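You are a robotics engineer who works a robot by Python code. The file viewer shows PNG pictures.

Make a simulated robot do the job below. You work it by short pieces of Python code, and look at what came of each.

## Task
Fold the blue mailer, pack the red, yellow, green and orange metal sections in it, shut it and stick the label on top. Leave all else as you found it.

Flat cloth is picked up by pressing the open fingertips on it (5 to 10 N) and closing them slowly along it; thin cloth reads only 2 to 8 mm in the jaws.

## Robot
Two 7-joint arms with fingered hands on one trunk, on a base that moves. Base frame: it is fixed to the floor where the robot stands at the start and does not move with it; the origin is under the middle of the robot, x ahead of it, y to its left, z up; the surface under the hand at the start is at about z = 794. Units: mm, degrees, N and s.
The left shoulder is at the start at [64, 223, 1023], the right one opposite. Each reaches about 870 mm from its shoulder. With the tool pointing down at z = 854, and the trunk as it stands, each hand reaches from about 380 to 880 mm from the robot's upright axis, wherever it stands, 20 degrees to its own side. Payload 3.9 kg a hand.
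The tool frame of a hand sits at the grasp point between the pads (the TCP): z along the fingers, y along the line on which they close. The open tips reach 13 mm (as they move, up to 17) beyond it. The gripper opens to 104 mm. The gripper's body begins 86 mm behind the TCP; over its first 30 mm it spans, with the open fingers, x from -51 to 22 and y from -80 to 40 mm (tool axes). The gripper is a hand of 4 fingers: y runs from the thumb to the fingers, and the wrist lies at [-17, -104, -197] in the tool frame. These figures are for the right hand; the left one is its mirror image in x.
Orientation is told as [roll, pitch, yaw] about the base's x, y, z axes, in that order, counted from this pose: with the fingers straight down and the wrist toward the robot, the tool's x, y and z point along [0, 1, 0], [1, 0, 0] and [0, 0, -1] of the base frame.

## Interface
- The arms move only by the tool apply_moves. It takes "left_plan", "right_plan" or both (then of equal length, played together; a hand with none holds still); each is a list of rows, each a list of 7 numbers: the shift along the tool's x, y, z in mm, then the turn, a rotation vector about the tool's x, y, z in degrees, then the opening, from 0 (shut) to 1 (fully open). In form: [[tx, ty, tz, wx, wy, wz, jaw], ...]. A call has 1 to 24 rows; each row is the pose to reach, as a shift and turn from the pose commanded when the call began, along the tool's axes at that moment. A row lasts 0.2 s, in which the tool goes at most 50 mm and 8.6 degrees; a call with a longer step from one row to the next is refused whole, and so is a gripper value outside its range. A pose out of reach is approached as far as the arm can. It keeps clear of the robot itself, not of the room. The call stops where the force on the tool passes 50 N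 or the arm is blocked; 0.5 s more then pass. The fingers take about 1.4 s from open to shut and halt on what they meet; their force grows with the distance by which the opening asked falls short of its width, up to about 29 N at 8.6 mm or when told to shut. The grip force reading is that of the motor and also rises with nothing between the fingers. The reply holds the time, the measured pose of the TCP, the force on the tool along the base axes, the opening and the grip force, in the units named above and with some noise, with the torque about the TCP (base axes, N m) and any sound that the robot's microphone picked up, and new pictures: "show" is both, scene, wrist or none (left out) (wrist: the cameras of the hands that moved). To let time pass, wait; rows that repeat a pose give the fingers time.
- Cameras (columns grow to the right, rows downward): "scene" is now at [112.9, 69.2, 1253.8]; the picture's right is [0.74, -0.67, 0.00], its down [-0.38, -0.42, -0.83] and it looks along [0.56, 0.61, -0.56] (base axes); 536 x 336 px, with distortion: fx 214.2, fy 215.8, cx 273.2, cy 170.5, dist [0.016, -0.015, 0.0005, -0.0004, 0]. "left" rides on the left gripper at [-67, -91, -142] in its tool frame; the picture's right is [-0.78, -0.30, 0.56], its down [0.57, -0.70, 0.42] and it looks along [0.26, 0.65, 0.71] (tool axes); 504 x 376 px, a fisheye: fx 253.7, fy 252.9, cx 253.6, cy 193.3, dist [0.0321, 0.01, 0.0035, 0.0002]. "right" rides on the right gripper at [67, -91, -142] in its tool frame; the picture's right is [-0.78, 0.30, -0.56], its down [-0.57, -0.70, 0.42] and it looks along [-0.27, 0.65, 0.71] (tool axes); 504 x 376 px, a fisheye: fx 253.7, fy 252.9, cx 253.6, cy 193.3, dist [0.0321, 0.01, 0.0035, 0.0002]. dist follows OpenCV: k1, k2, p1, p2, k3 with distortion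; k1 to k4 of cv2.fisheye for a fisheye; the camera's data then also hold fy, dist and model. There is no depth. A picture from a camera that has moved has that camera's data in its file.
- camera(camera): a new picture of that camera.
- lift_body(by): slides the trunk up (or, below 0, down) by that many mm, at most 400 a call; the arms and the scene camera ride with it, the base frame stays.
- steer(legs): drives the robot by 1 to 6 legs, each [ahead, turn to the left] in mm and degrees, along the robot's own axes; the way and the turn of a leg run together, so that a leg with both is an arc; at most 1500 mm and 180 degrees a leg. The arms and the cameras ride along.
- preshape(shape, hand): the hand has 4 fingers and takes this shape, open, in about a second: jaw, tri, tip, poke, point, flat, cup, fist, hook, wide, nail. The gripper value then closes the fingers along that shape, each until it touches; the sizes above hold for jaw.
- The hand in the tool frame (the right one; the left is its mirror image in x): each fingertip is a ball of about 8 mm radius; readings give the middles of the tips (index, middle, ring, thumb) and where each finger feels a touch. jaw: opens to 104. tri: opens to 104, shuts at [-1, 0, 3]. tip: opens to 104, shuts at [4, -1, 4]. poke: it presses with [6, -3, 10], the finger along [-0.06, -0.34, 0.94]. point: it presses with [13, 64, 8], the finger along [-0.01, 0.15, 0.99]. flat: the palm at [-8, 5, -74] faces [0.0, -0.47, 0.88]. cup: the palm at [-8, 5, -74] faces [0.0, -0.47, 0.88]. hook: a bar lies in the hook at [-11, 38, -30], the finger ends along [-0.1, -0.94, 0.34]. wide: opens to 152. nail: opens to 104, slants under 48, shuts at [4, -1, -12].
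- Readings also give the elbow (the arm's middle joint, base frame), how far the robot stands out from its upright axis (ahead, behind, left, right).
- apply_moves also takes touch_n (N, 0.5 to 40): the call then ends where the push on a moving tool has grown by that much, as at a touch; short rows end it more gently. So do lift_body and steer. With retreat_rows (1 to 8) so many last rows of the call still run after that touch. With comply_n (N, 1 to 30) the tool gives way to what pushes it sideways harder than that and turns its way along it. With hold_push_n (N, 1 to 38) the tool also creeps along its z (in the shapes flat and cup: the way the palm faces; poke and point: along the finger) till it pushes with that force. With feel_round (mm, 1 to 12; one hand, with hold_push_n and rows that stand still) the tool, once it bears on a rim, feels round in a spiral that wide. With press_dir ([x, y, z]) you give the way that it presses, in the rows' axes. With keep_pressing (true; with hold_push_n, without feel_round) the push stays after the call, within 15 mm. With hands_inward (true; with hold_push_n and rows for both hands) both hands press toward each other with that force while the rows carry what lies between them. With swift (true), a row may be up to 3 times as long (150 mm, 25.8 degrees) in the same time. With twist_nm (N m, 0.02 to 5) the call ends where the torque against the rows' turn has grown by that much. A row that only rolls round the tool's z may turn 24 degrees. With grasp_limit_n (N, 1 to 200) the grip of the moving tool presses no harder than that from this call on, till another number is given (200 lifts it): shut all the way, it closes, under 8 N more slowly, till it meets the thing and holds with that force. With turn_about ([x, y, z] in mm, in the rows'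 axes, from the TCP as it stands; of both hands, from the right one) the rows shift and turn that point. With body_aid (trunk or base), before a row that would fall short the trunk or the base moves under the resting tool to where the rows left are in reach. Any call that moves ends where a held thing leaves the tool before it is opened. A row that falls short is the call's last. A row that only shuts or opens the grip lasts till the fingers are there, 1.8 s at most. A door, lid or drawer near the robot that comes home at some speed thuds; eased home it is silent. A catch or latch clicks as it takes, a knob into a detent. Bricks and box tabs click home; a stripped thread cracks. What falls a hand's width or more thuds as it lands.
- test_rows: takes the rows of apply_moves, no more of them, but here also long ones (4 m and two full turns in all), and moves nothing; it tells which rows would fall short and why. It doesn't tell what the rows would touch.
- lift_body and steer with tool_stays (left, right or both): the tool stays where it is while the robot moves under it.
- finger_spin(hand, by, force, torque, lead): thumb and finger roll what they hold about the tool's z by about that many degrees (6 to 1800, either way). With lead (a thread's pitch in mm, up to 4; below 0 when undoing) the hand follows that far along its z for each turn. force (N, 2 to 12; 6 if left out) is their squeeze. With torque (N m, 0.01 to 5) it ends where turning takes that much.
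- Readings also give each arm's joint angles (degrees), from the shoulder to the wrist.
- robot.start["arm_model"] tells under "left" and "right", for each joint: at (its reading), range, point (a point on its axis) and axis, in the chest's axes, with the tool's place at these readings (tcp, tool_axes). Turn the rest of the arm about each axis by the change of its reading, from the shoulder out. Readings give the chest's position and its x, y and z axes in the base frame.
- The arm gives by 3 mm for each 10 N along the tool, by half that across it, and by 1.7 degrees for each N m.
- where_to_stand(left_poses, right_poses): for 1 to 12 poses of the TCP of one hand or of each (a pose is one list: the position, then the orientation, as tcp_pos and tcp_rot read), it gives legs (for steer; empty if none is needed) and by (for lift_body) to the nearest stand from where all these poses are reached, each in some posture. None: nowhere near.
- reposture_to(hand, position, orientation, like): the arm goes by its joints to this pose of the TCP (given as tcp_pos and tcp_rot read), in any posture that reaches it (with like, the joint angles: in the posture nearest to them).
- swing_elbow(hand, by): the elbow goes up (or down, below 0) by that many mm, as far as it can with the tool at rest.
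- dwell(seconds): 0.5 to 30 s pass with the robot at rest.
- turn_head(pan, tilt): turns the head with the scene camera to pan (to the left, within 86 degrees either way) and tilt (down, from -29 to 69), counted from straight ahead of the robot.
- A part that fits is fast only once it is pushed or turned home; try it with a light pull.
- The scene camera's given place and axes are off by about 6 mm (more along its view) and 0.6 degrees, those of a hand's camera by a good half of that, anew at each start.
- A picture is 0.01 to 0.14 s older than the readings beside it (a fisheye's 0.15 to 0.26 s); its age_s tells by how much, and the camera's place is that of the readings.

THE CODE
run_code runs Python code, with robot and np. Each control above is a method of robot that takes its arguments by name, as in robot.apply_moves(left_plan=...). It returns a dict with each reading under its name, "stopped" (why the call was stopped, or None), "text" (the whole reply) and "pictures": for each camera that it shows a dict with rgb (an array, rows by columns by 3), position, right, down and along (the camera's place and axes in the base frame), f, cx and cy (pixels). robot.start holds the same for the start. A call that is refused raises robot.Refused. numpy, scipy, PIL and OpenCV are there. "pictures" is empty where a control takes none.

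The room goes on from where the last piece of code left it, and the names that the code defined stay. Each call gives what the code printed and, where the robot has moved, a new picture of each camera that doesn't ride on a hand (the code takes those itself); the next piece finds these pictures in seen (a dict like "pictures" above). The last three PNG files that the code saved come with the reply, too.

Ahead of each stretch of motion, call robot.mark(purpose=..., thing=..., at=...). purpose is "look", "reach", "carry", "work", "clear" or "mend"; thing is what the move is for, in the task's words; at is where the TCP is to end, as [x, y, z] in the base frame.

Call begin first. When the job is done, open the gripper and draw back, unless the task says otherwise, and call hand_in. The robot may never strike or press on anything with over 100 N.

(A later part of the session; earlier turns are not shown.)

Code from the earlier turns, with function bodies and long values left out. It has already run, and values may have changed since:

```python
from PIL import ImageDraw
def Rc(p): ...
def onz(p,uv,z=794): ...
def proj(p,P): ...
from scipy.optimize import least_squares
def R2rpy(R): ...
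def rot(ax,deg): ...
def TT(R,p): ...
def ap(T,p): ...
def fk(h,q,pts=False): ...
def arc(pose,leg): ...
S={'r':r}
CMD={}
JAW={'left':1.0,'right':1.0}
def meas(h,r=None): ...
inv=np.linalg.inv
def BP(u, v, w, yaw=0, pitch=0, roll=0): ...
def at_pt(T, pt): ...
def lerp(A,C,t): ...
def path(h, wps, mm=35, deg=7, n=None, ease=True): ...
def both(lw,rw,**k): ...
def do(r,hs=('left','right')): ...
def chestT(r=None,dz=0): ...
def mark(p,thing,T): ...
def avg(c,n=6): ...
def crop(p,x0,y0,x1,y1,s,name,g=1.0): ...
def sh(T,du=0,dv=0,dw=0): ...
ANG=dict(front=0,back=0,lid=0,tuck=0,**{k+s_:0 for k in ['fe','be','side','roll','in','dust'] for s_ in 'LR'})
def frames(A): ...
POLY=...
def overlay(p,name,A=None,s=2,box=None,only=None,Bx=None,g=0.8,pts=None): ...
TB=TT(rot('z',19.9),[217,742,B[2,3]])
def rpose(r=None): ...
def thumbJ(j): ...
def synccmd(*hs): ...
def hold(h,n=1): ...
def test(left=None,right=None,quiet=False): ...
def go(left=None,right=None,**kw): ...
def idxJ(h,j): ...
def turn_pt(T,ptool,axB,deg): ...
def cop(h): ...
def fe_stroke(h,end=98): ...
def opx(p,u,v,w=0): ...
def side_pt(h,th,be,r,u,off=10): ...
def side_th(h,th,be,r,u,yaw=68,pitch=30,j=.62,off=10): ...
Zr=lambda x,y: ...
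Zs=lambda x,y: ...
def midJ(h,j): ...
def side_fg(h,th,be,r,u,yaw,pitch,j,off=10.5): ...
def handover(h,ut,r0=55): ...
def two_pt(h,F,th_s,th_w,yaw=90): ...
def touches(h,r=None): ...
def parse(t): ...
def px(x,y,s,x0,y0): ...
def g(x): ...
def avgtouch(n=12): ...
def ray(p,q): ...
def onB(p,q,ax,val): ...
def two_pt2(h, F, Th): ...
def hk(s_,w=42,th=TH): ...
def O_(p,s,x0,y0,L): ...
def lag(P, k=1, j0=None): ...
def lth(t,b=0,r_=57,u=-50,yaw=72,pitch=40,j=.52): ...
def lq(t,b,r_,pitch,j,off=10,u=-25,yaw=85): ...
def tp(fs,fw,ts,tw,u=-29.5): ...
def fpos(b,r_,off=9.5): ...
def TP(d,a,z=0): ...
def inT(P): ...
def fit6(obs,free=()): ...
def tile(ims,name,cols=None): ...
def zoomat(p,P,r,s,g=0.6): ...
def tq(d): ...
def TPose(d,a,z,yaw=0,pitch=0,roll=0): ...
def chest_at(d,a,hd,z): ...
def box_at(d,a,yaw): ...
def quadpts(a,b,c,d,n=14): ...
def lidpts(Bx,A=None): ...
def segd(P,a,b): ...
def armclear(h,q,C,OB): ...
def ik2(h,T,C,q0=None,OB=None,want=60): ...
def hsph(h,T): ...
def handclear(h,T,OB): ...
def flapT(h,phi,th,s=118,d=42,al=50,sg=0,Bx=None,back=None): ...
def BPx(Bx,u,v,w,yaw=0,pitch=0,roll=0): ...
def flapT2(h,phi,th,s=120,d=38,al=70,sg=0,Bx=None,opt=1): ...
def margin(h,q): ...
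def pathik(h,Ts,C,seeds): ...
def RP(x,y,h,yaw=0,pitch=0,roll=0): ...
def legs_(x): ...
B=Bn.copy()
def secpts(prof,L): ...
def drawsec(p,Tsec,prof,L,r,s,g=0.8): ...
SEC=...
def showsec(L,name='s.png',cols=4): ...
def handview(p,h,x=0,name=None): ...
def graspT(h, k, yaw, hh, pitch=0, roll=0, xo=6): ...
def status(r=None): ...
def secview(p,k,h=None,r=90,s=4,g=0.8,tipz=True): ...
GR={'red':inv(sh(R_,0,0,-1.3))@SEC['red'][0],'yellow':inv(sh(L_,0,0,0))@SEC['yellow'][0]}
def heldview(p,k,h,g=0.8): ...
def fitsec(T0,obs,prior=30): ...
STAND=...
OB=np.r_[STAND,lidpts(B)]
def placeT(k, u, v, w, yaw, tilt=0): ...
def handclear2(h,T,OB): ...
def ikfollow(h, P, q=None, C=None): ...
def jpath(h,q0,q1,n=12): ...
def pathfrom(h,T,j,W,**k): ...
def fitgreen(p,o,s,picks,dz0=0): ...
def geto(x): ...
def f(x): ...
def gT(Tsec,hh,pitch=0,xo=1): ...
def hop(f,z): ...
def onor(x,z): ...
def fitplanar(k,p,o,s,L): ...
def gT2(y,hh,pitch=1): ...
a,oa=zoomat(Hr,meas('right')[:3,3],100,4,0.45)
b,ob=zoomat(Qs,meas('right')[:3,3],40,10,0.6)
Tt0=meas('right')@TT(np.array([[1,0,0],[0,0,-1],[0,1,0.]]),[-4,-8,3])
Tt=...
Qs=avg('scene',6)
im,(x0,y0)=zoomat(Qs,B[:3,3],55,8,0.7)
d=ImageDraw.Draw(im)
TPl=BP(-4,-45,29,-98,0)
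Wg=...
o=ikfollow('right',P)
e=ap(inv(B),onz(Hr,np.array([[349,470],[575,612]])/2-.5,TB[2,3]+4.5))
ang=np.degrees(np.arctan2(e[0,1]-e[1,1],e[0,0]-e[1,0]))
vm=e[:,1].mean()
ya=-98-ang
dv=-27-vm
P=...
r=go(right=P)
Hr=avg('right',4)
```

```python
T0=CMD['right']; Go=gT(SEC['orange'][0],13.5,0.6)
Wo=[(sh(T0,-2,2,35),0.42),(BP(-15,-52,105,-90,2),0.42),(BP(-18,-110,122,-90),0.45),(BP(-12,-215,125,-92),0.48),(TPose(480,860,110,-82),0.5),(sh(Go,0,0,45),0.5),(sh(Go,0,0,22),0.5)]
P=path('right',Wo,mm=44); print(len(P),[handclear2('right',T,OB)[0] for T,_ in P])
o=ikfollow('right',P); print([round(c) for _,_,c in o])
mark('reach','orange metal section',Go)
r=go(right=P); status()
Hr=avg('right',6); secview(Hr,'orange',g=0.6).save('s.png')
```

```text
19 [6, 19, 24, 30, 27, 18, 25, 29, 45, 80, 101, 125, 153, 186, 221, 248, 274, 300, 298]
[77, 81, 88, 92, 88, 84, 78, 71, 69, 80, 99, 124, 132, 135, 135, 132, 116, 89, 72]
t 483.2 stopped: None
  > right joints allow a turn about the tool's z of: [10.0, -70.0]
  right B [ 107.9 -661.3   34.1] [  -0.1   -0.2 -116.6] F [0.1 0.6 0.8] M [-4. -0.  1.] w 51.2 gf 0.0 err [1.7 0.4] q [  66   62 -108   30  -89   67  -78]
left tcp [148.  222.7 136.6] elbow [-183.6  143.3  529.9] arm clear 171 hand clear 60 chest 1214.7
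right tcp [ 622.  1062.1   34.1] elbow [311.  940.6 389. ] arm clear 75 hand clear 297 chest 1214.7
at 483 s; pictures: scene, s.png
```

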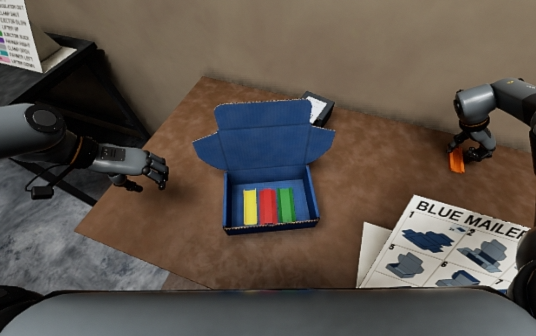

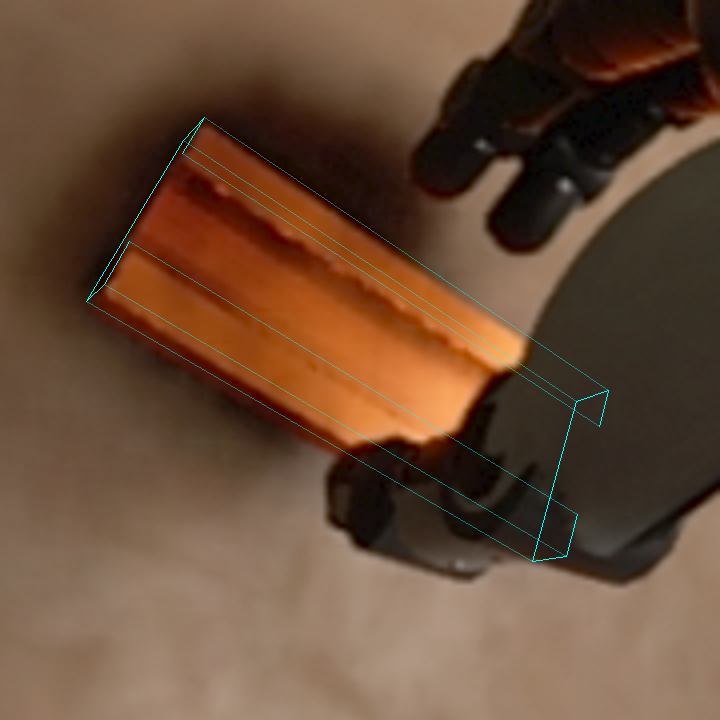

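```python
Go=gT(SEC['orange'][0],13.4,0.9)
r=go(right=[(sh(Go,0,0,z),0.48) for z in (13,6,2,0)]); print(inT(meas('right')[:3,3]))
if 'right_touch' not in r:
    r=go(right=hold('right',3),hold_push_n=1.5); print(inT(CMD['right'][:3,3]))
T0=CMD['right']
r=go(right=[(T0,0.0)]*3,grasp_limit_n=12); print(r['right_fingertips'],inT(meas('right')[:3,3]))
```

```text
t 484.3 stopped: None
  > right_touch: [-, -, -, [4.4, -37.6, 13.0]]
  > right joints allow a turn about the tool's z of: [0.0, -70.0]
  right B [ 108.8 -660.6   13.7] [   0.2   -0.6 -116.7] F [ 0.  -0.7  3.1] M [11. -6.  1.] w 50.0 gf 0.1 err [0.5 0.4] q [  64   58 -108   25  -89   66  -79]
[ 622.5 1061.1   13.7]
t 485.8 stopped: None
  > left_mean force: [0.05, 0.48, 0.0]
  > right_mean force: [0.04, 0.3, 2.46]
  > right_touch: [[9.5, 19.5, 4.6], [-11.0, 18.3, 3.8], -, [0.2, -24.7, 5.0]]
  > right joints allow a turn about the tool's z of: [0.0, -70.0]
  right B [ 109.1 -660.2   13.8] [   0.2   -0.6 -116.7] F [ 0.9 -0.6  2.5] M [11. -6. -1.] w 35.4 gf 12.4 err [0.9 0.4] q [  64   58 -108   25  -89   66  -79]
[[9.2, 24.7, 3.8], [-11.1, 24.9, 3.8], [-29.7, -6.2, -59.7], [0.6, -28.3, 3.1]] [ 622.6 1060.7   13.8]
at 486 s; pictures: scene
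```

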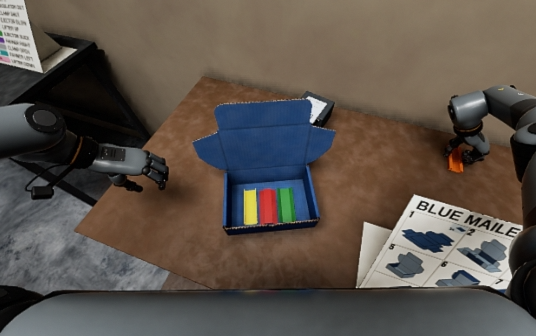

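```python
T0=CMD['right']; GR['orange']=inv(T0)@SEC['orange'][0]@TT(np.eye(3),[0,2,0])
mark('carry','orange metal section',BP(-3,3,27,-90))
P=[(sh(T0,0,0,3),0),(sh(T0,0,0,9),0)]+pathfrom('right',sh(T0,0,0,9),0,[TPose(600,1020,36,-90,0.9),TPose(505,850,48,-80,0.9)],mm=44)
o=ikfollow('right',P); print([round(c) for _,_,c in o])
r=go(right=P); status(); print(r['right_fingertips'])
```

```text
[59, 64, 83, 104, 114, 114, 112, 108, 86]
t 488.2 stopped: None
  > right_touch: [[8.9, 18.6, 3.2], [-11.2, 18.2, 4.3], -, [-1.0, -23.2, 3.9]]
  > right joints allow a turn about the tool's z of: [240.0, -100.0]
  right B [  90.4 -419.9   47.3] [   0.    -0.9 -104.7] F [0.1 0.6 0.4] M [1. 4. 1.] w 34.5 gf 11.9 err [1.3 0.2] q [  85   68 -115   86 -104   78  -41]
left tcp [148.8 222.5 136.7] elbow [-184.5  144.7  529.5] arm clear 172 hand clear 59 chest 1213.5
right tcp [506.1 849.7  47.3] elbow [308.8 943.8 467.9] arm clear 86 hand clear 87 chest 1213.5
[[9.2, 24.7, 3.8], [-11.1, 24.9, 3.8], [-30.4, -4.8, -63.7], [-0.9, -28.8, 3.1]]
at 488 s; pictures: scene
```

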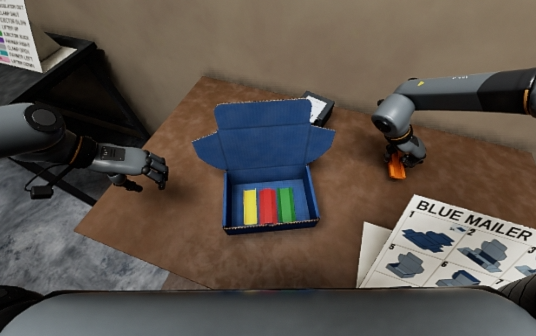

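```python
TPl=placeT('orange',-4,4.5,14.5,0)
print((inv(B)@TPl)[:3,3],R2rpy((inv(B)@TPl)[:3,:3]))
W=[BP(20,-270,100,-96,1),BP(-12,-185,118,-92,1),BP(-16,-90,116,-90,1),BP(-12,-12,95,-90,1),sh(TPl,-2,0,28),sh(TPl,0,0,6),TPl]
P=path('right',W,mm=42); print([handclear2('right',T,OB)[0] for T,_ in P])
r=go(right=P); status()
Hr=avg('right',4); crop(Hr,100,130,400,376,3,'r.png',0.5)
```

```text
[-3.   2.5 27.9] [  0.   -0.9 -90. ]
[72, 51, 44, 15, 5, 6, 13, 21, 23, 23, 19, 17, 9, 6]
t 491.5 stopped: None
  > right_touch: [[8.6, 18.7, 4.3], [-11.0, 19.5, 3.7], -, [0.4, -23.3, 3.1]]
  > right joints allow a turn about the tool's z of: [200.0, -240.0]
  right B [-3.2  1.9 28.5] [  0.   -0.8 -90.1] F [-0.2  0.4  0.4] M [-1. -1. -1.] w 35.4 gf 11.8 err [0.8 0.1] q [  87   13 -104   83  -95   96   -6]
left tcp [148.6 222.3 136.7] elbow [-184.2  148.8  531.7] arm clear 172 hand clear 60 chest 1215.9
right tcp [246.3 504.5  28.5] elbow [307.8 679.7 401.1] arm clear 62 hand clear 6 chest 1215.9
at 491 s; pictures: scene, r.png
```

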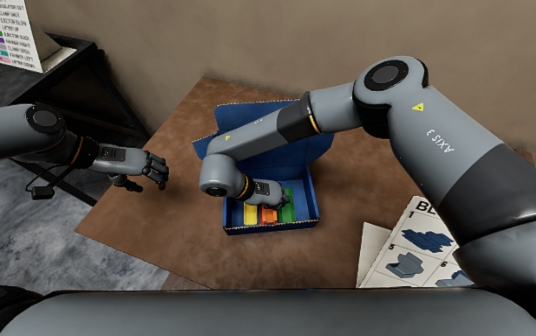

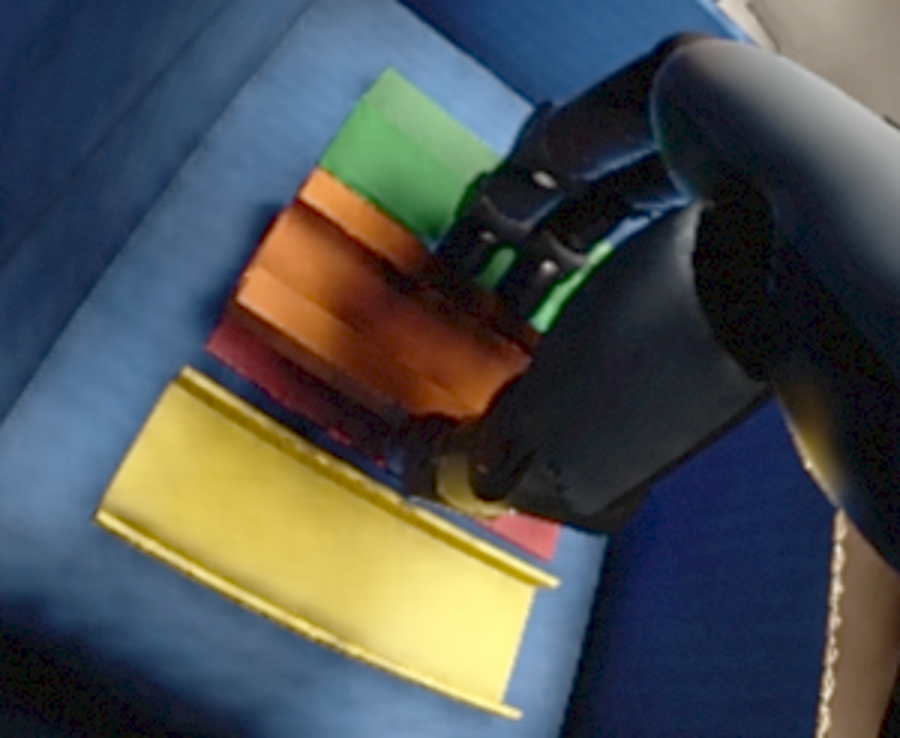

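```python
def lidA(phi,psi=0,th=0,back=None):
    A=dict(ANG); A['back']=(85.4 if back is None else back); A['lid']=90+phi-A['back']; A['tuck']=psi; A['dustL']=A['dustR']=th; return A
def flapP(h,phi,th,sg,al=63,s=119,d=38,back=None,out=0):
    return flapT(h,phi,th,s,d,al,sg,B,back=85.4 if back is None else back)@TT(np.eye(3),[0,0,-out])
def tuckP(phi,psi,sg,v=25,t=46,out=0):
    F=frames(lidA(phi,psi))['tuck']; et=F[:3,0]; en=F[:3,2]; s_=np.radians(sg); z0=-et
    z=np.cos(s_)*z0+np.sin(s_)*en; y=-np.cos(s_)*en+np.sin(s_)*z0
    return B@at_pt(TT(np.c_[np.cross(y,z),y,z],ap(F,[316+t,v,1.5])),[0,0,3+out])
FS=[(-5,0,12),(-4,25,17),(-1,50,22),(5,75,26),(14,94,28),(26,96,26),(38,95,25),(50,93,25)]
def chestB(u,v,hd,z):
    T=B@TT(rot('z',hd+1e-9),[u,v,0]); T[2,3]=z+4; return T
for D,z in [(600,1216),(640,1216),(680,1216),(660,1150)]:
    C=chestB(-D,25,0,z)
    for h in ('right','left'):
        Ts=[flapP(h,*FS[0],out=55)]+[flapP(h,*f) for f in FS]+[flapP(h,*FS[-1],out=60)]
        q,e,_=ik2(h,Ts[0],C,[63,33,-33,61,62,-76,32]); o=ikfollow(h,[(T,0) for T in Ts],q,C)
        print(D,z,h,'err',round(max(e for _,e,_ in o),1),'margins',[round(margin(h,q_)) for q_,_,_ in o],np.round(o[0][0]).astype(int),np.round(o[-2][0]).astype(int),'clear',round(min(c for _,_,c in o)))
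    Ts=[tuckP(-5,0,-15,out=50),tuckP(-5,0,-15),tuckP(-5,40,0),tuckP(-5,78,20)]
    q,e,_=ik2('left',Ts[0],C,[54,60,-38,90,70,-76,54]); o=ikfollow('left',[(T,0) for T in Ts],q,C); print('   tuck',round(max(e for _,e,_ in o),1),[round(margin('left',q_)) for q_,_,_ in o],[np.round(R2rpy((inv(B)@T)[:3,:3])).tolist() for T in Ts[1::2]])
print(ap(inv(B),[*rpose()[:2],793]),rpose()[2]-np.degrees(np.arctan2(B[1,0],B[0,0])))
print([handclear('right',flapP('right',*f),STAND).round() for f in FS])
```

```text
600 1216 right err 0.0 margins [39, 44, 41, 33, 23, 21, 23, 11, 1, 1] [ 61  46 -36  69  80 -76  32] [ -7  19 -35 104 -63 -50 171] clear 51
600 1216 left err 0.0 margins [38, 43, 38, 28, 19, 18, 23, 11, 1, 2] [ 60  41 -34  71  74 -77  37] [ -4  13 -40 100 -67 -54 171] clear 84
   tuck 0.0 [38, 42, 38, 35] [[-0.0, -10.0, -0.0], [0.0, -53.0, -0.0]]
640 1216 right err 0.0 margins [41, 45, 43, 35, 26, 24, 26, 14, 1, 3] [ 71  39 -40  47  82 -74  22] [  0  18 -34  98 -60 -50 171] clear 57
640 1216 left err 0.0 margins [42, 46, 42, 34, 25, 22, 19, 8, 1, 3] [ 71  36 -41  51  79 -73  28] [  3  12 -38  94 -63 -53 171] clear 84
   tuck 0.0 [40, 44, 47, 41] [[-0.0, -10.0, -0.0], [0.0, -53.0, -0.0]]
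680 1216 right err 116.5 margins [19, 19, 17, 2, 1, 1, 1, 1, 1, 1] [ 83  29 -50  21  91 -70  10] [ 96 -22 146  91  22 -54 -37] clear -35
680 1216 left err 149.6 margins [19, 19, 11, 1, 1, 1, 1, 1, 1, 1] [ 85  25 -52  21  91 -68  14] [ 93 -22 146  81  28 -51 -44] clear 42
   tuck 0.0 [47, 50, 54, 47] [[-0.0, -10.0, -0.0], [0.0, -53.0, -0.0]]
660 1150 right err 3.3 margins [19, 43, 45, 39, 28, 20, 18, 10, 1, 4] [ 89  31 -49  21  91 -77  12] [ 14  32 -44 106 -42 -65 171] clear 61
660 1150 left err 0.0 margins [26, 44, 44, 37, 25, 18, 15, 7, 1, 5] [ 87  30 -49  28  89 -75  20] [ 18  26 -48 102 -44 -69 171] clear 84
   tuck 0.0 [39, 43, 47, 44] [[-0.0, -10.0, -0.0], [0.0, -53.0, -0.0]]
[-380.    26.8    0.1] -5.140832895914521
[np.float64(154.0), np.float64(126.0), np.float64(100.0), np.float64(88.0), np.float64(89.0), np.float64(82.0), np.float64(72.0), np.float64(61.0)]
at 491 s; pictures: none, as the robot has not moved
```

```python
for D,z,al in [(630,1216,70),(630,1216,74),(640,1170,70),(630,1130,70)]:
    C=chestB(-D,35,0,z)
    for h in ('right','left'):
        Ts=[flapP(h,*FS[0],al=al,out=50)]+[flapP(h,*f,al=al) for f in FS]+[flapP(h,*FS[-1],al=al,out=60)]
        q,e,_=ik2(h,Ts[0],C,[63,33,-33,61,62,-76,32]); o=ikfollow(h,[(T,0) for T in Ts],q,C)
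        print(D,z,al,h,'err',round(max(e for _,e,_ in o),1),'margins',[round(margin(h,q_)) for q_,_,_ in o],np.round(o[0][0]).astype(int),np.round(o[-2][0]).astype(int),'clear',round(min(c for _,_,c in o)))
```

```text
630 1216 70 right err 0.0 margins [38, 42, 37, 28, 20, 18, 27, 19, 5, 8] [ 69  40 -40  56  75 -77  27] [  4  29 -41 106 -43 -60 167] clear 64
630 1216 70 left err 0.0 margins [39, 43, 36, 27, 17, 15, 23, 14, 1, 5] [ 70  35 -43  58  73 -76  34] [ 13  24 -51 101 -44 -69 171] clear 85
630 1216 74 right err 0.0 margins [38, 42, 36, 28, 19, 15, 23, 19, 7, 11] [ 71  41 -46  56  76 -77  28] [  7  32 -43 108 -35 -65 165] clear 71
630 1216 74 left err 0.0 margins [39, 42, 35, 27, 17, 13, 19, 13, 2, 6] [ 73  35 -48  58  72 -76  35] [ 17  28 -54 104 -35 -74 170] clear 78
640 1170 70 right err 0.0 margins [36, 39, 35, 28, 18, 14, 22, 18, 6, 10] [ 76  39 -43  48  79 -79  25] [ 11  35 -44 111 -34 -68 166] clear 61
640 1170 70 left err 0.0 margins [36, 40, 34, 25, 16, 12, 18, 13, 2, 6] [ 77  34 -44  51  75 -79  32] [ 20  29 -54 107 -35 -76 170] clear 85
630 1130 70 right err 0.0 margins [32, 36, 33, 26, 17, 12, 17, 11, 3, 6] [ 79  42 -43  52  81 -83  27] [ 18  44 -49 119 -27 -76 169] clear 47
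630 1130 70 left err 0.0 margins [33, 36, 31, 24, 14, 8, 12, 9, 1, 6] [ 79  37 -43  55  76 -82  35] [ 27  35 -58 114 -28 -84 171] clear 85
at 491 s; pictures: none, as the robot has not moved
```

```python
T0=CMD['right']; Tend=BP(-25,-45,150,-84)
mark('clear','orange metal section',Tend)
JAW['right']=0.48
P=[(sh(T0,0,0,-0.5),0.0),(sh(T0,0,0,-0.5),0.48)]+path('right',[(sh(T0,0,0,20),0.48),(sh(T0,-8,-5,75),0.42),(Tend,0.35)],mm=40); JAW['right']=0
r=go(right=P); status()
Qs=avg('scene',6); zoomat(Qs,B[:3,3],55,8,0.7)[0].save('s.png')
p0=rpose(); legs=[[-255,5.1]]; p1=arc(p0,legs[0]); print(ap(inv(B),[*p1[:2],793]))
```

```text
t 494.1 stopped: None
  > right joints allow a turn about the tool's z of: [200.0, -250.0]
  right B [-25.6 -45.  150.7] [ -0.1   0.1 -84.1] F [ 0.1  0.1 -0.2] M [ 4. -1.  1.] w 36.8 gf 0.0 err [0.9 0.2] q [ 102   31 -100  109  -87   99   -7]
left tcp [148.5 221.5 137.8] elbow [-184.4  147.2  528.8] arm clear 171 hand clear 60 chest 1213.0
right tcp [245.4 556.4 150.7] elbow [325.3 745.4 503.5] arm clear 106 hand clear 48 chest 1213.0
[-633.9   38.2    0.1]
at 494 s; pictures: scene, s.png
```

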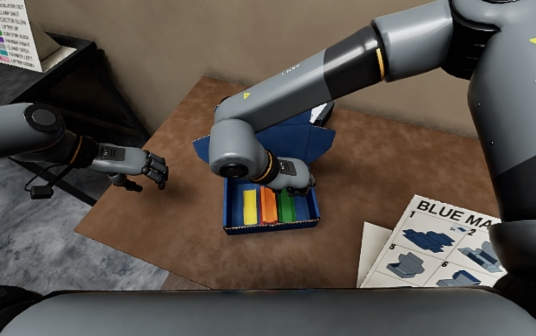

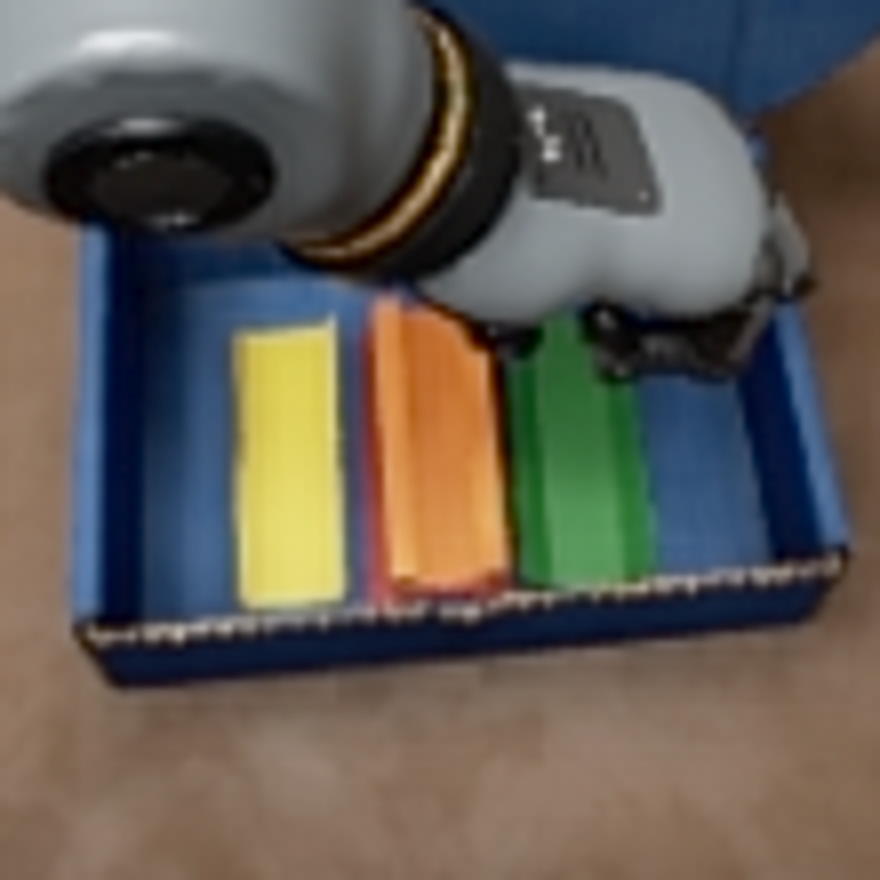

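```python
M=TT(rot('z',p1[2]),[p1[0],p1[1],0])@inv(TT(rot('z',p0[2]),[p0[0],p0[1],0]))
mark('reach','blue mailer',M@CMD['right'])
r=do(robot.steer(legs=legs)); synccmd('left','right'); status(); print(ap(inv(B),[*rpose()[:2],793]),rpose()[2]-np.degrees(np.arctan2(B[1,0],B[0,0])))
Qs=avg('scene',8); Hl=avg('left',4)
overlay(Qs,'s.png',ANG,7,(215,20,355,160),g=0.7)
overlay(Hl,'l.png',ANG,2,(0,0,504,376),only=['base','front','sideL','lid','tuck','dustL','dustR'],g=0.7)
```

```text
t 496.3 stopped: None
  left B [-258.7  346.1  136.9] [  0.1  -0.1 -75.2] F [-1.1  0.1  0.2] M [0. 0. 1.] w 35.9 gf 0.0 err [287.7   4.8] q [ 20 115 -40 130 140 -40 -72]
  right B [-277.    -2.   150.4] [  0.    0.1 -79. ] F [ 0.2 -0.1 -0.2] M [ 2. -2. -2.] w 37.8 gf 0.0 err [255.6   5. ] q [ 102   31 -100  109  -87   99   -7]
left tcp [-128.7  296.9  136.9] elbow [-466.   249.3  531. ] arm clear 356 hand clear 230 chest 1214.8
right tcp [ -1.3 621.4 150.4] elbow [ 91.2 800.2 500.9] arm clear 237 hand clear 182 chest 1214.8
[-638.5   38.5    0.1] -0.030254994592532114
at 496 s; pictures: scene, s.png, l.png
```

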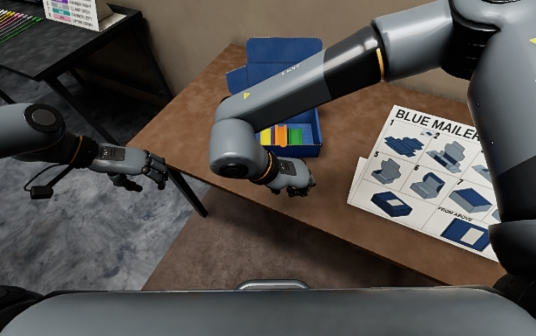

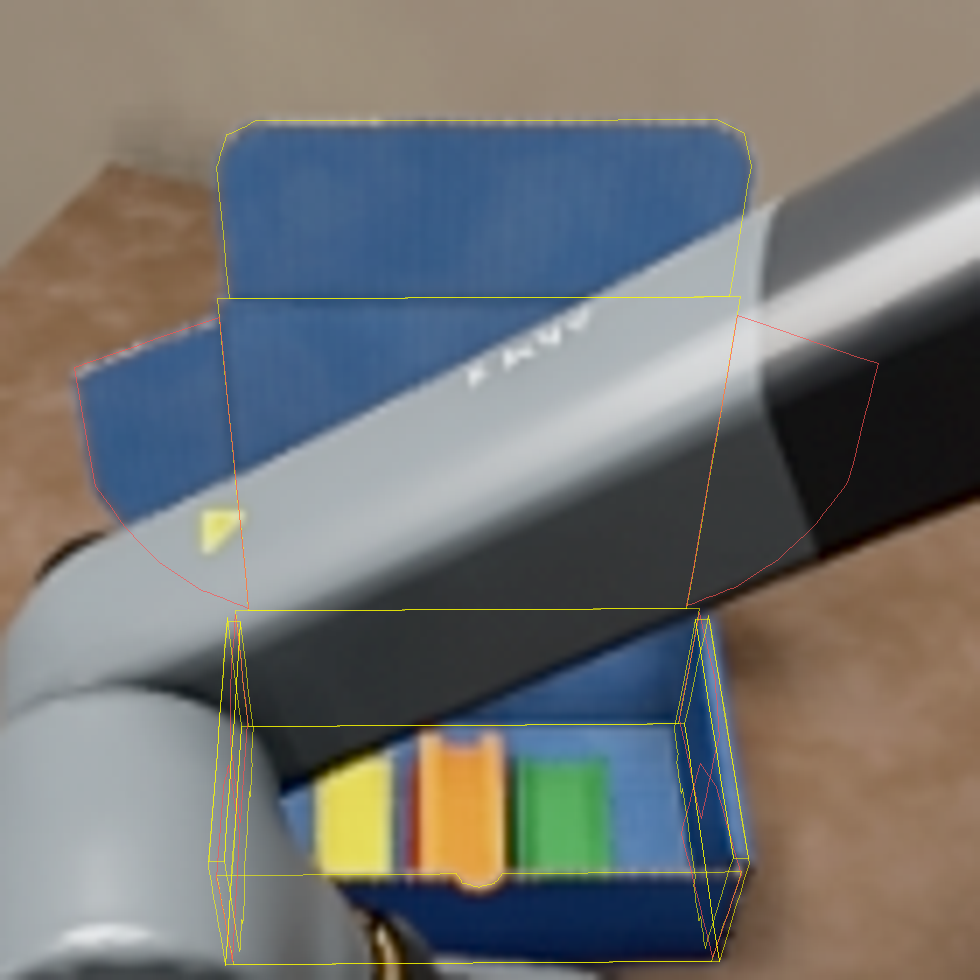

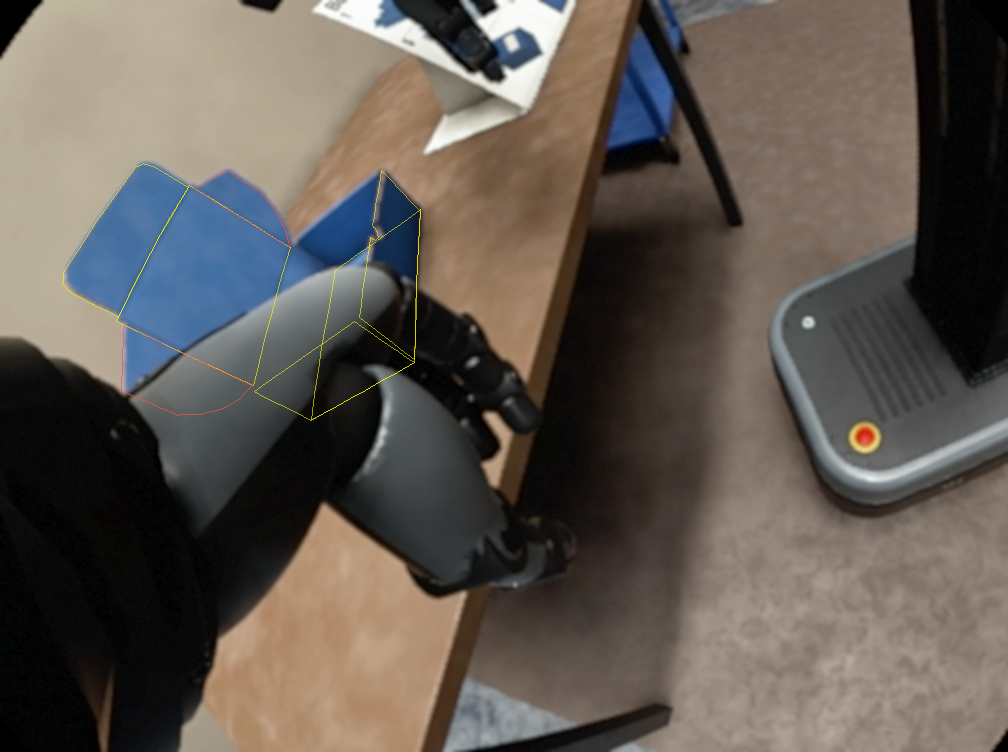

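```python
OB=np.r_[STAND,lidpts(B)]
AL=71
TRp=flapP('right',*FS[0],al=AL,out=75)
q0=np.array(S['r']['right_joint angles'])
qR,e,c=ik2('right',TRp,chestT(),[69,40,-40,56,75,-77,27]); print(np.round(qR),e)
def jpathB(h,q0,q1,n=14):
    out=[]
    for t in np.linspace(0,1,n):
        q=q0*(1-t)+q1*t; T=chestT()@fk(h,q); out.append((np.round(ap(inv(B),T[:3,3])).astype(int).tolist(),handclear2(h,T,OB)[0],round(armclear(h,q,chestT(),OB))))
    return out
for l in jpathB('right',q0,qR): print(l)
PL=path('left',[(lerp(CMD['left'],tuckP(-5,0,-12,out=70),0.6)@TT(np.eye(3),[0,0,-70]),0.35),(tuckP(-5,0,-12,out=65),0.35)],mm=45,deg=8.3)
print(len(PL),[handclear2('left',T,OB)[0] for T,_ in PL],[np.round(ap(inv(B),T[:3,3])).astype(int).tolist() for T,_ in PL[-5:]]); print(test(left=PL+[(tuckP(-5,0,-12),0.3),(tuckP(-5,72,20),0)]))
```

```text
[ 78.  40. -51.  44.  84. -75.  22.] 0.002250811080826379
([-277, -1, 152], 184, 237)
([-298, 76, 158], 215, 230)
([-298, 160, 195], 233, 223)
([-267, 235, 258], 242, 216)
([-204, 285, 337], 217, 209)
([-116, 297, 416], 194, 203)
([-14, 268, 480], 174, 197)
([85, 202, 515], 160, 191)
([166, 112, 515], 150, 185)
([217, 15, 482], 142, 179)
([233, -70, 426], 127, 161)
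([216, -132, 361], 91, 143)
([175, -166, 304], 73, 135)
([119, -176, 267], 78, 135)
14 [220, 207, 201, 202, 199, 179, 154, 134, 118, 93, 76, 68, 69, 73] [[-14, 122, 341], [17, 94, 344], [48, 67, 346], [79, 40, 348], [96, 25, 349]]
test 16 ['every row is in reach']
True
at 496 s; pictures: scene
```

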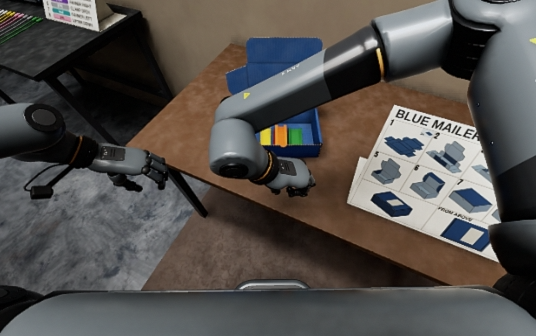

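```python
C=chestT()
Ts=[flapP('right',*FS[0],al=AL,out=50)]+[flapP('right',*f,al=AL) for f in FS]+[flapP('right',*FS[-1],al=AL,out=60)]
for seed in ([60,90,-90,110,-150,90,30],[90,70,-120,110,-120,100,60],[30,60,-60,110,-160,80,10]):
    q,e,_=ik2('right',Ts[-2],C,seed); o=ikfollow('right',[(T,0) for T in Ts[::-1]],q,C)[::-1]
    print('err',round(max(e for _,e,_ in o),1),'margins',[round(margin('right',q_)) for q_,_,_ in o]); 
    for i in (0,3,5,8): print('    ',np.round(o[i][0]).astype(int))
```

```text
err 17.0 margins [1, 1, 34, 43, 34, 28, 22, 19, 4, 2]
     [  75   44  -54   36  -90   71 -171]
     [  94   57 -104   67  -77   52 -100]
     [ 108   55 -119   91 -101   49  -18]
     [ 102   37 -131  109 -160   77   53]
err 17.0 margins [1, 1, 34, 43, 34, 28, 22, 18, 5, 3]
     [  75   44  -54   36  -90   71 -171]
     [  94   57 -104   67  -77   52 -100]
     [ 108   55 -119   91 -101   49  -18]
     [ 103   36 -132  109 -159   77   54]
err 17.0 margins [1, 1, 34, 42, 34, 27, 23, 19, 4, 1]
     [  75   44  -54   36  -90   71 -171]
     [  94   57 -105   67  -77   52 -100]
     [ 108   55 -120   91 -101   49  -18]
     [ 102   37 -131  109 -160   77   52]
at 496 s; pictures: none, as the robot has not moved
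```

```python
def FSx(s0,s1=25): 
    base=[(-5,0),(-4,25),(-1,50),(5,75),(14,94),(26,96),(38,95),(49,93)]
    return [(p,t,s0+(s1-s0)*min(1,(t if p<20 else 94)/94)) for p,t in base]
for s0,s1,al in [(0,25,71),(-10,25,71),(-10,25,64),(0,22,78),(-10,30,71)]:
    F=FSx(s0,s1); Ts=[flapP('right',*F[0],al=al,out=45)]+[flapP('right',*f,al=al) for f in F]+[flapP('right',*F[-1],al=al,out=50)]
    o=ikfollow('right',[(T,0) for T in Ts[::-1]],np.array([102,37,-131,109,-160,77,53.]),C)[::-1]
    print(s0,s1,al,'err',round(max(e for _,e,_ in o),1),[round(margin('right',q_)) for q_,_,_ in o],np.round(o[0][0]).astype(int),np.round(o[-2][0]).astype(int))
    mid=BP(-60,-150,250,-35)
    print('   ',test(right=[(T,0.3) for T in [lerp(CMD['right'],mid,0.5),mid,lerp(mid,Ts[0],0.5)]+Ts],quiet=True))
```

```text
0 25 71 err 0.0 [6, 8, 44, 36, 30, 25, 23, 19, 5, 3] [  82   58  -86   55  -66   47 -166] [ 103   37 -131  109 -159   76   52]
    True
-10 25 71 err 0.0 [19, 20, 37, 33, 30, 25, 23, 19, 5, 3] [  87   66  -95   70  -72   31 -153] [ 103   37 -131  109 -159   76   52]
    True
-10 25 64 err 0.0 [12, 14, 35, 28, 26, 22, 18, 14, 3, 1] [  80   68  -88   70  -65   30 -160] [ 102   30 -135  107 -161   82   61]
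    True
0 22 78 err 0.0 [11, 13, 46, 41, 38, 35, 28, 22, 14, 13] [  86   56  -87   56  -74   50 -161] [ 105   40 -129  109 -150   70   44]
    True
-10 30 71 err 0.0 [18, 20, 32, 26, 21, 16, 11, 8, 3, 1] [  87   66  -96   70  -72   31 -154] [ 109   31 -140  110 -161   71   64]
    True
at 496 s; pictures: scene
```

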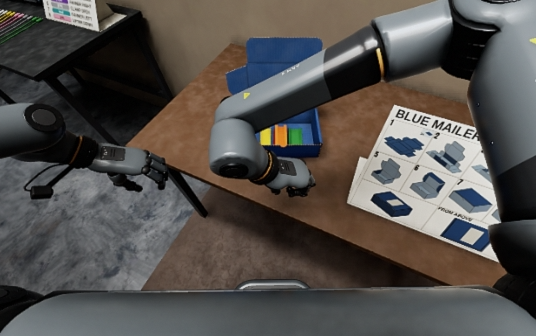

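```python
AL=73; FS=FSx(-5,24)
TRp=flapP('right',*FS[0],al=AL,out=62)
mid=BP(-70,-125,255,-38)
TLp=tuckP(-5,0,-12,out=55)
PB=both([(lerp(CMD['left'],tuckP(-5,0,-12,out=70),0.6)@TT(np.eye(3),[0,0,-70]),0.35),(tuckP(-5,0,-12,out=66)@TT(np.eye(3),[0,-25,0]),0.35),(TLp,0.35)],[(mid,0.33),(TRp@TT(np.eye(3),[0,-35,-12]),0.33),(TRp,0.33)],mm=45,deg=8.3)
def tipclear(h,T,j): 
    P=ap(T,np.array([thumbJ(j),idxJ(h,j),idxJ(h,j)*[-1,1,1]])); return round(np.linalg.norm(P[:,None]-OB[None],axis=2).min()-10)
for h in PB: print(h,len(PB[h]),[min(handclear2(h,T,OB)[0],tipclear(h,T,j)) for T,j in PB[h]])
mark('reach','blue mailer',tuckP(-5,0,-12))
if all(min(handclear2(h,T,OB)[0],tipclear(h,T,j))>15 for h in PB for T,j in PB[h]):
    r=go(**PB); status()
    Hl=avg('left',4); Hr=avg('right',4)
    overlay(Hl,'l.png',ANG,2,(0,0,504,376),only=['base','front','back','lid','tuck','dustL','dustR'],g=0.7)
    overlay(Hr,'r.png',ANG,2,(0,0,504,376),only=['base','front','back','lid','tuck','dustL','dustR'],g=0.7)
```

```text
left 14 [220, 207, 199, 190, 188, 176, 151, 132, 115, 91, 65, 44, 32, 28]
right 14 [169, 148, 130, 113, 99, 90, 94, 105, 86, 71, 59, 50, 41, 39]
t 500.3 stopped: None
  > left joints allow a turn about the tool's z of: [80.0, -50.0]
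  > right joints allow a turn about the tool's z of: [90.0, 0.0]
  left B [ 99.3  20.8 337.2] [-0.1 -7.1  0. ] F [ 0.8 -0.8 -0.9] M [-0.  3. -1.] w 35.9 gf 0.1 err [5.2 0.1] q [ 84  28 -62  74  46 -77  62]
  right B [  96.4 -169.3  258.3] [16.8  0.3 -1.5] F [ 0.1  0.1 -0.7] M [ 3.  1. -1.] w 35.7 gf 0.0 err [1.  0.2] q [  86   63  -90   64  -71   42 -159]
left tcp [331.8 444.8 337.2] elbow [-103.1  351.8  424.2] arm clear 151 hand clear 62 chest 1215.3
right tcp [407.8 619.1 258.3] elbow [103.9 968.4 474.8] arm clear 131 hand clear 62 chest 1215.3
at 500 s; pictures: scene, l.png, r.png
```

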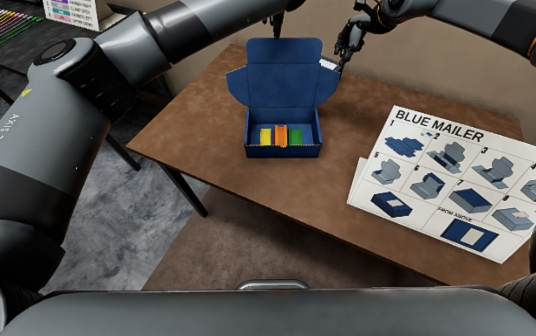

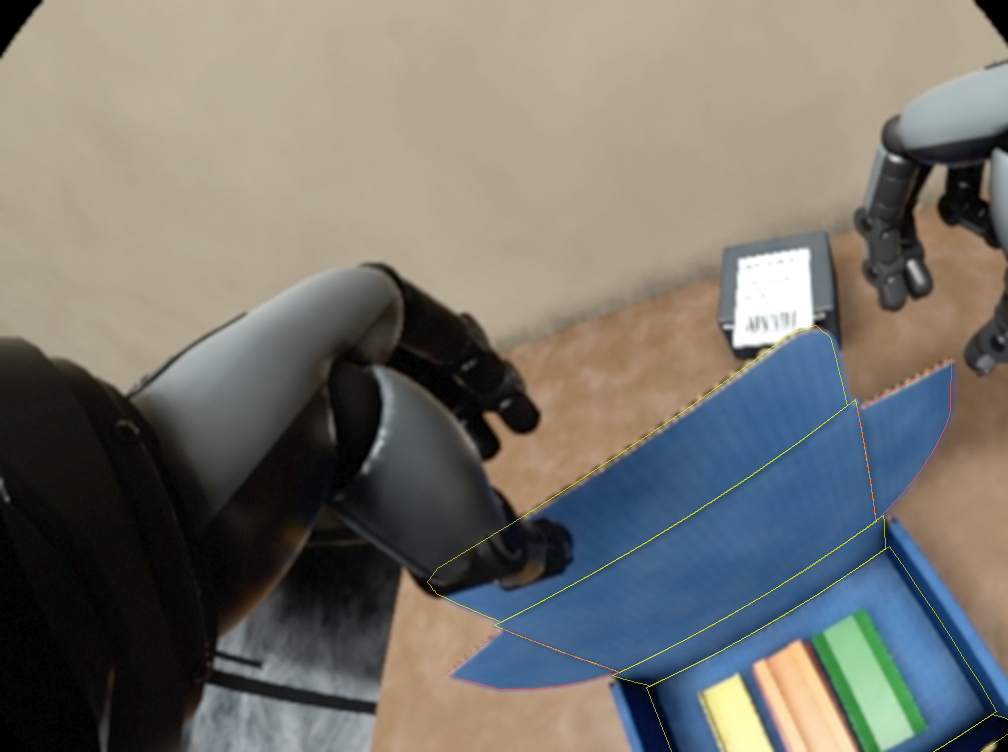

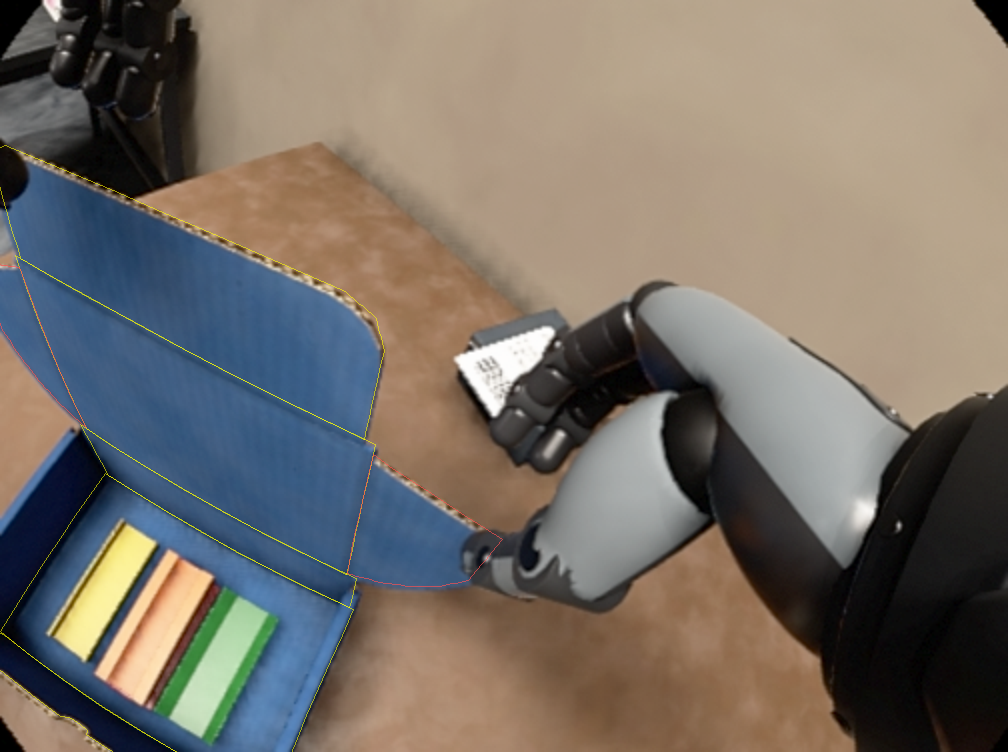

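```python
Hlab2,Hlab3=Hl,Hr
T0=tuckP(-5.5,0,-12)
r=go(left=path('left',[(tuckP(-5.5,0,-12,out=25),0.3),(T0,0.2)],mm=22)+[(T0,0.0),(T0,0.0)],grasp_limit_n=11)
mark('work','blue mailer',tuckP(-5,75,18))
ps=[4,11,20,30,40,50,60,68,73,75]
r=go(left=[(tuckP(-5.5+0.5*p/75,p,-12+30*p/75),0) for p in ps]); print(r['left_fingertips'])
Hr=avg('right',4); overlay(Hr,'r.png',lidA(-5,75),2,(0,0,504,376),only=['base','front','back','lid','tuck','dustL','dustR'],g=0.7)
```

```text
t 503.6 stopped: None
  > left_mean force: [0.02, -0.06, -0.09]
  > left_touch: [[-6.4, -0.2, 1.3], [10.6, 0.3, 3.5], [29.5, 1.9, -0.2], [-0.3, -3.3, 4.0]]
  > right_mean force: [-0.13, -0.28, -0.01]
  > left joints allow a turn about the tool's z of: [80.0, -50.0]
  left B [107.2  23.9 283.8] [ 0.  -6.5 -0.1] F [-0.3 -0.3 -1. ] M [-4.  1. -9.] w 0.3 gf 10.8 err [2.  0.1] q [ 80  28 -65  72  44 -72  64]
t 506.1 stopped: None
  > left_touch: [[-7.8, 3.9, 3.8], [10.9, 3.0, 5.7], [29.9, 3.8, 1.2], [0.3, 0.6, 1.9]]
  > left joints allow a turn about the tool's z of: [210.0, -120.0]
  left B [ 51.8  23.9 262.9] [ -0.3 -52.4  -0.1] F [-1.4  1.  10.8] M [10. -7. -6.] w 0.3 gf 10.5 err [9.7 0.5] q [ 62  37 -80  95 -24 -72 105]
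[[-8.1, 9.2, 5.4], [10.6, 8.7, 5.0], [30.6, 8.8, 0.5], [0.3, -5.4, 1.6]]
at 506 s; pictures: scene, r.png
```

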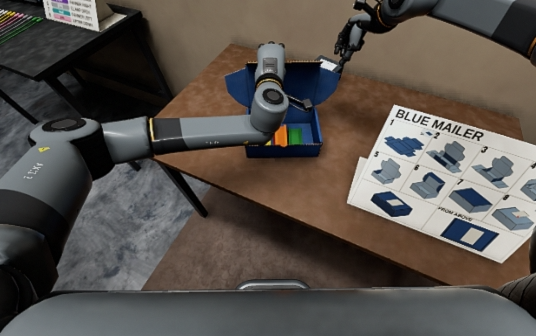

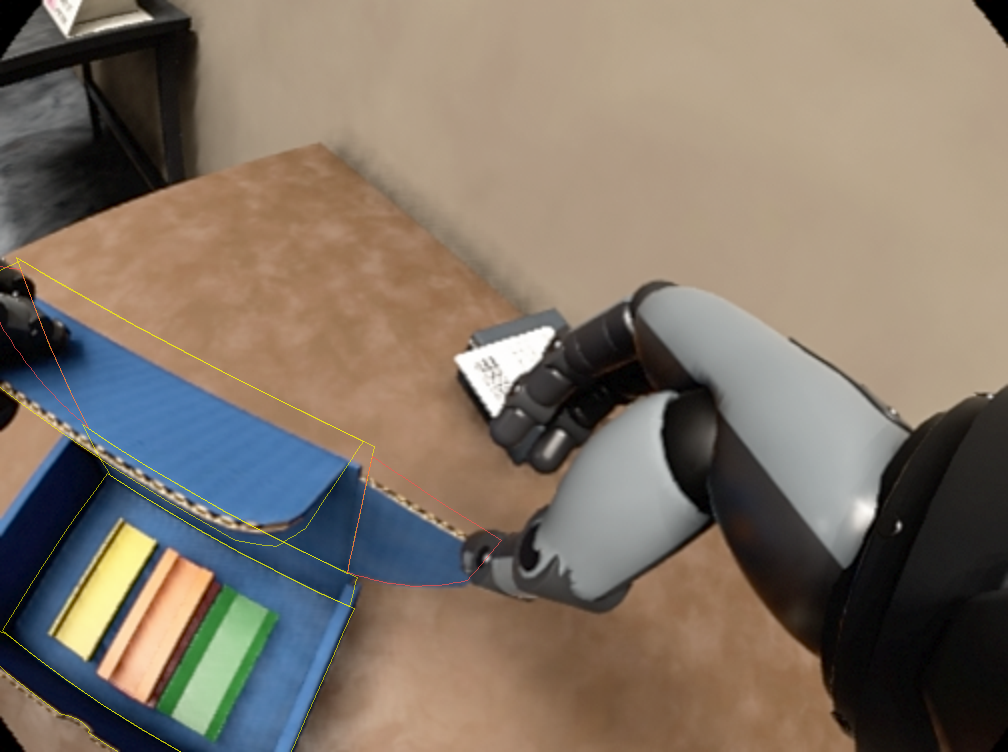

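```python
def curvefit(L,A0,free,pose=False):
    # L: (picture, [(px,py)...], panel, polyline in the blank) ; distance of the picks to the projected polyline
    def get(x):
        A=dict(A0)
        for k,a in zip(free,x): A[k]=A0[k]+a
        return A,(B@TT(rot('z',x[-1]+1e-9),[x[-3],x[-2],0]) if pose else B)
    def f(x):
        A,Bx=get(x); Fm=frames(A); R=[]
        for p,Q,k,pl_ in L:
            q=np.array(pl_,float); q=np.concatenate([np.linspace(a,b,12) for a,b in zip(q[:-1],q[1:])]) if len(q)>1 else q
            uv=proj(p,ap(Bx@Fm[k],np.c_[q,np.full(len(q),1.5)]))
            for c in Q:
                c=np.array(c)-.5
                if len(uv)==1: R+=list(uv[0]-c)
                else:
                    d=uv[1:]-uv[:-1]; n=(d**2).sum(1)+1e-9; t=np.clip(((c-uv[:-1])*d).sum(1)/n,0,1); R.append(np.linalg.norm(c-uv[:-1]-t[:,None]*d,axis=1).min())
        return np.r_[R,x/300]
    s=least_squares(f,np.zeros(len(free)+3*pose),diff_step=None); A,Bx=get(s.x); print({k:round(A[k],1) for k in free},np.round(s.x[len(free):],1),np.round(s.fun[:-len(s.x)],1)); return A,Bx
h2=lambda L:[(x/2,y/2) for x,y in L]
A,_=curvefit([(Hr,h2([(358,467)]),'lid',[(316,-113)]),(Hr,h2([(100,455),(170,497),(250,528),(300,515),(330,487)]),'tuck',POLY['tuck']),(Hr,h2([(380,490),(440,522)]),'dustR',[(286,-180),(308,-113)])],lidA(-2,62),('lid','tuck'))
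print(inv(B)@CMD['left']); print(ap(inv(B@frames(A)['tuck']),ap(meas('left'),[0,2,3])))
```

```text
{'lid': np.float64(3.8), 'tuck': np.float64(53.6)} [] [2.4 0.7 1.7 0.9 1.9 2.3 0.2 0.4 1.6]
[[  0.    0.6   0.8  54.9]
 [  1.   -0.   -0.   25. ]
 [  0.    0.8  -0.6 253.7]
 [  0.    0.    0.    1. ]]
[358.3  23.9   1.1]
at 506 s; pictures: none, as the robot has not moved
```

```python
r=go(left=[(tuckP(-5,p,s,t=44),0) for p,s in [(80,20),(87,23),(93,26),(96,28)]]); print(r['left_fingertips'])
Hr=avg('right',4); overlay(Hr,'r.png',lidA(-1,75),2,(0,0,504,376),only=['base','front','back','lid','tuck','dustL','dustR'],g=0.7)
```

```text
t 507.3 stopped: None
  > left_touch: [[-8.0, 3.4, 5.9], [11.2, 3.7, 6.9], [30.1, 2.6, 2.9], [-0.4, -1.7, -0.3]]
  > left joints allow a turn about the tool's z of: [200.0, -110.0]
  left B [ 51.4  24.6 242.7] [  0.  -63.8  -0.6] F [-1.2 -0.9  9.2] M [ 11. -18.  -4.] w 0.3 gf 10.9 err [6.4 1. ] q [ 60  34 -84  87 -41 -74 115]
[[-8.5, 9.4, 3.8], [10.6, 8.7, 5.0], [30.2, 7.9, 1.6], [0.0, -7.6, 2.7]]
at 507 s; pictures: scene, r.png
```

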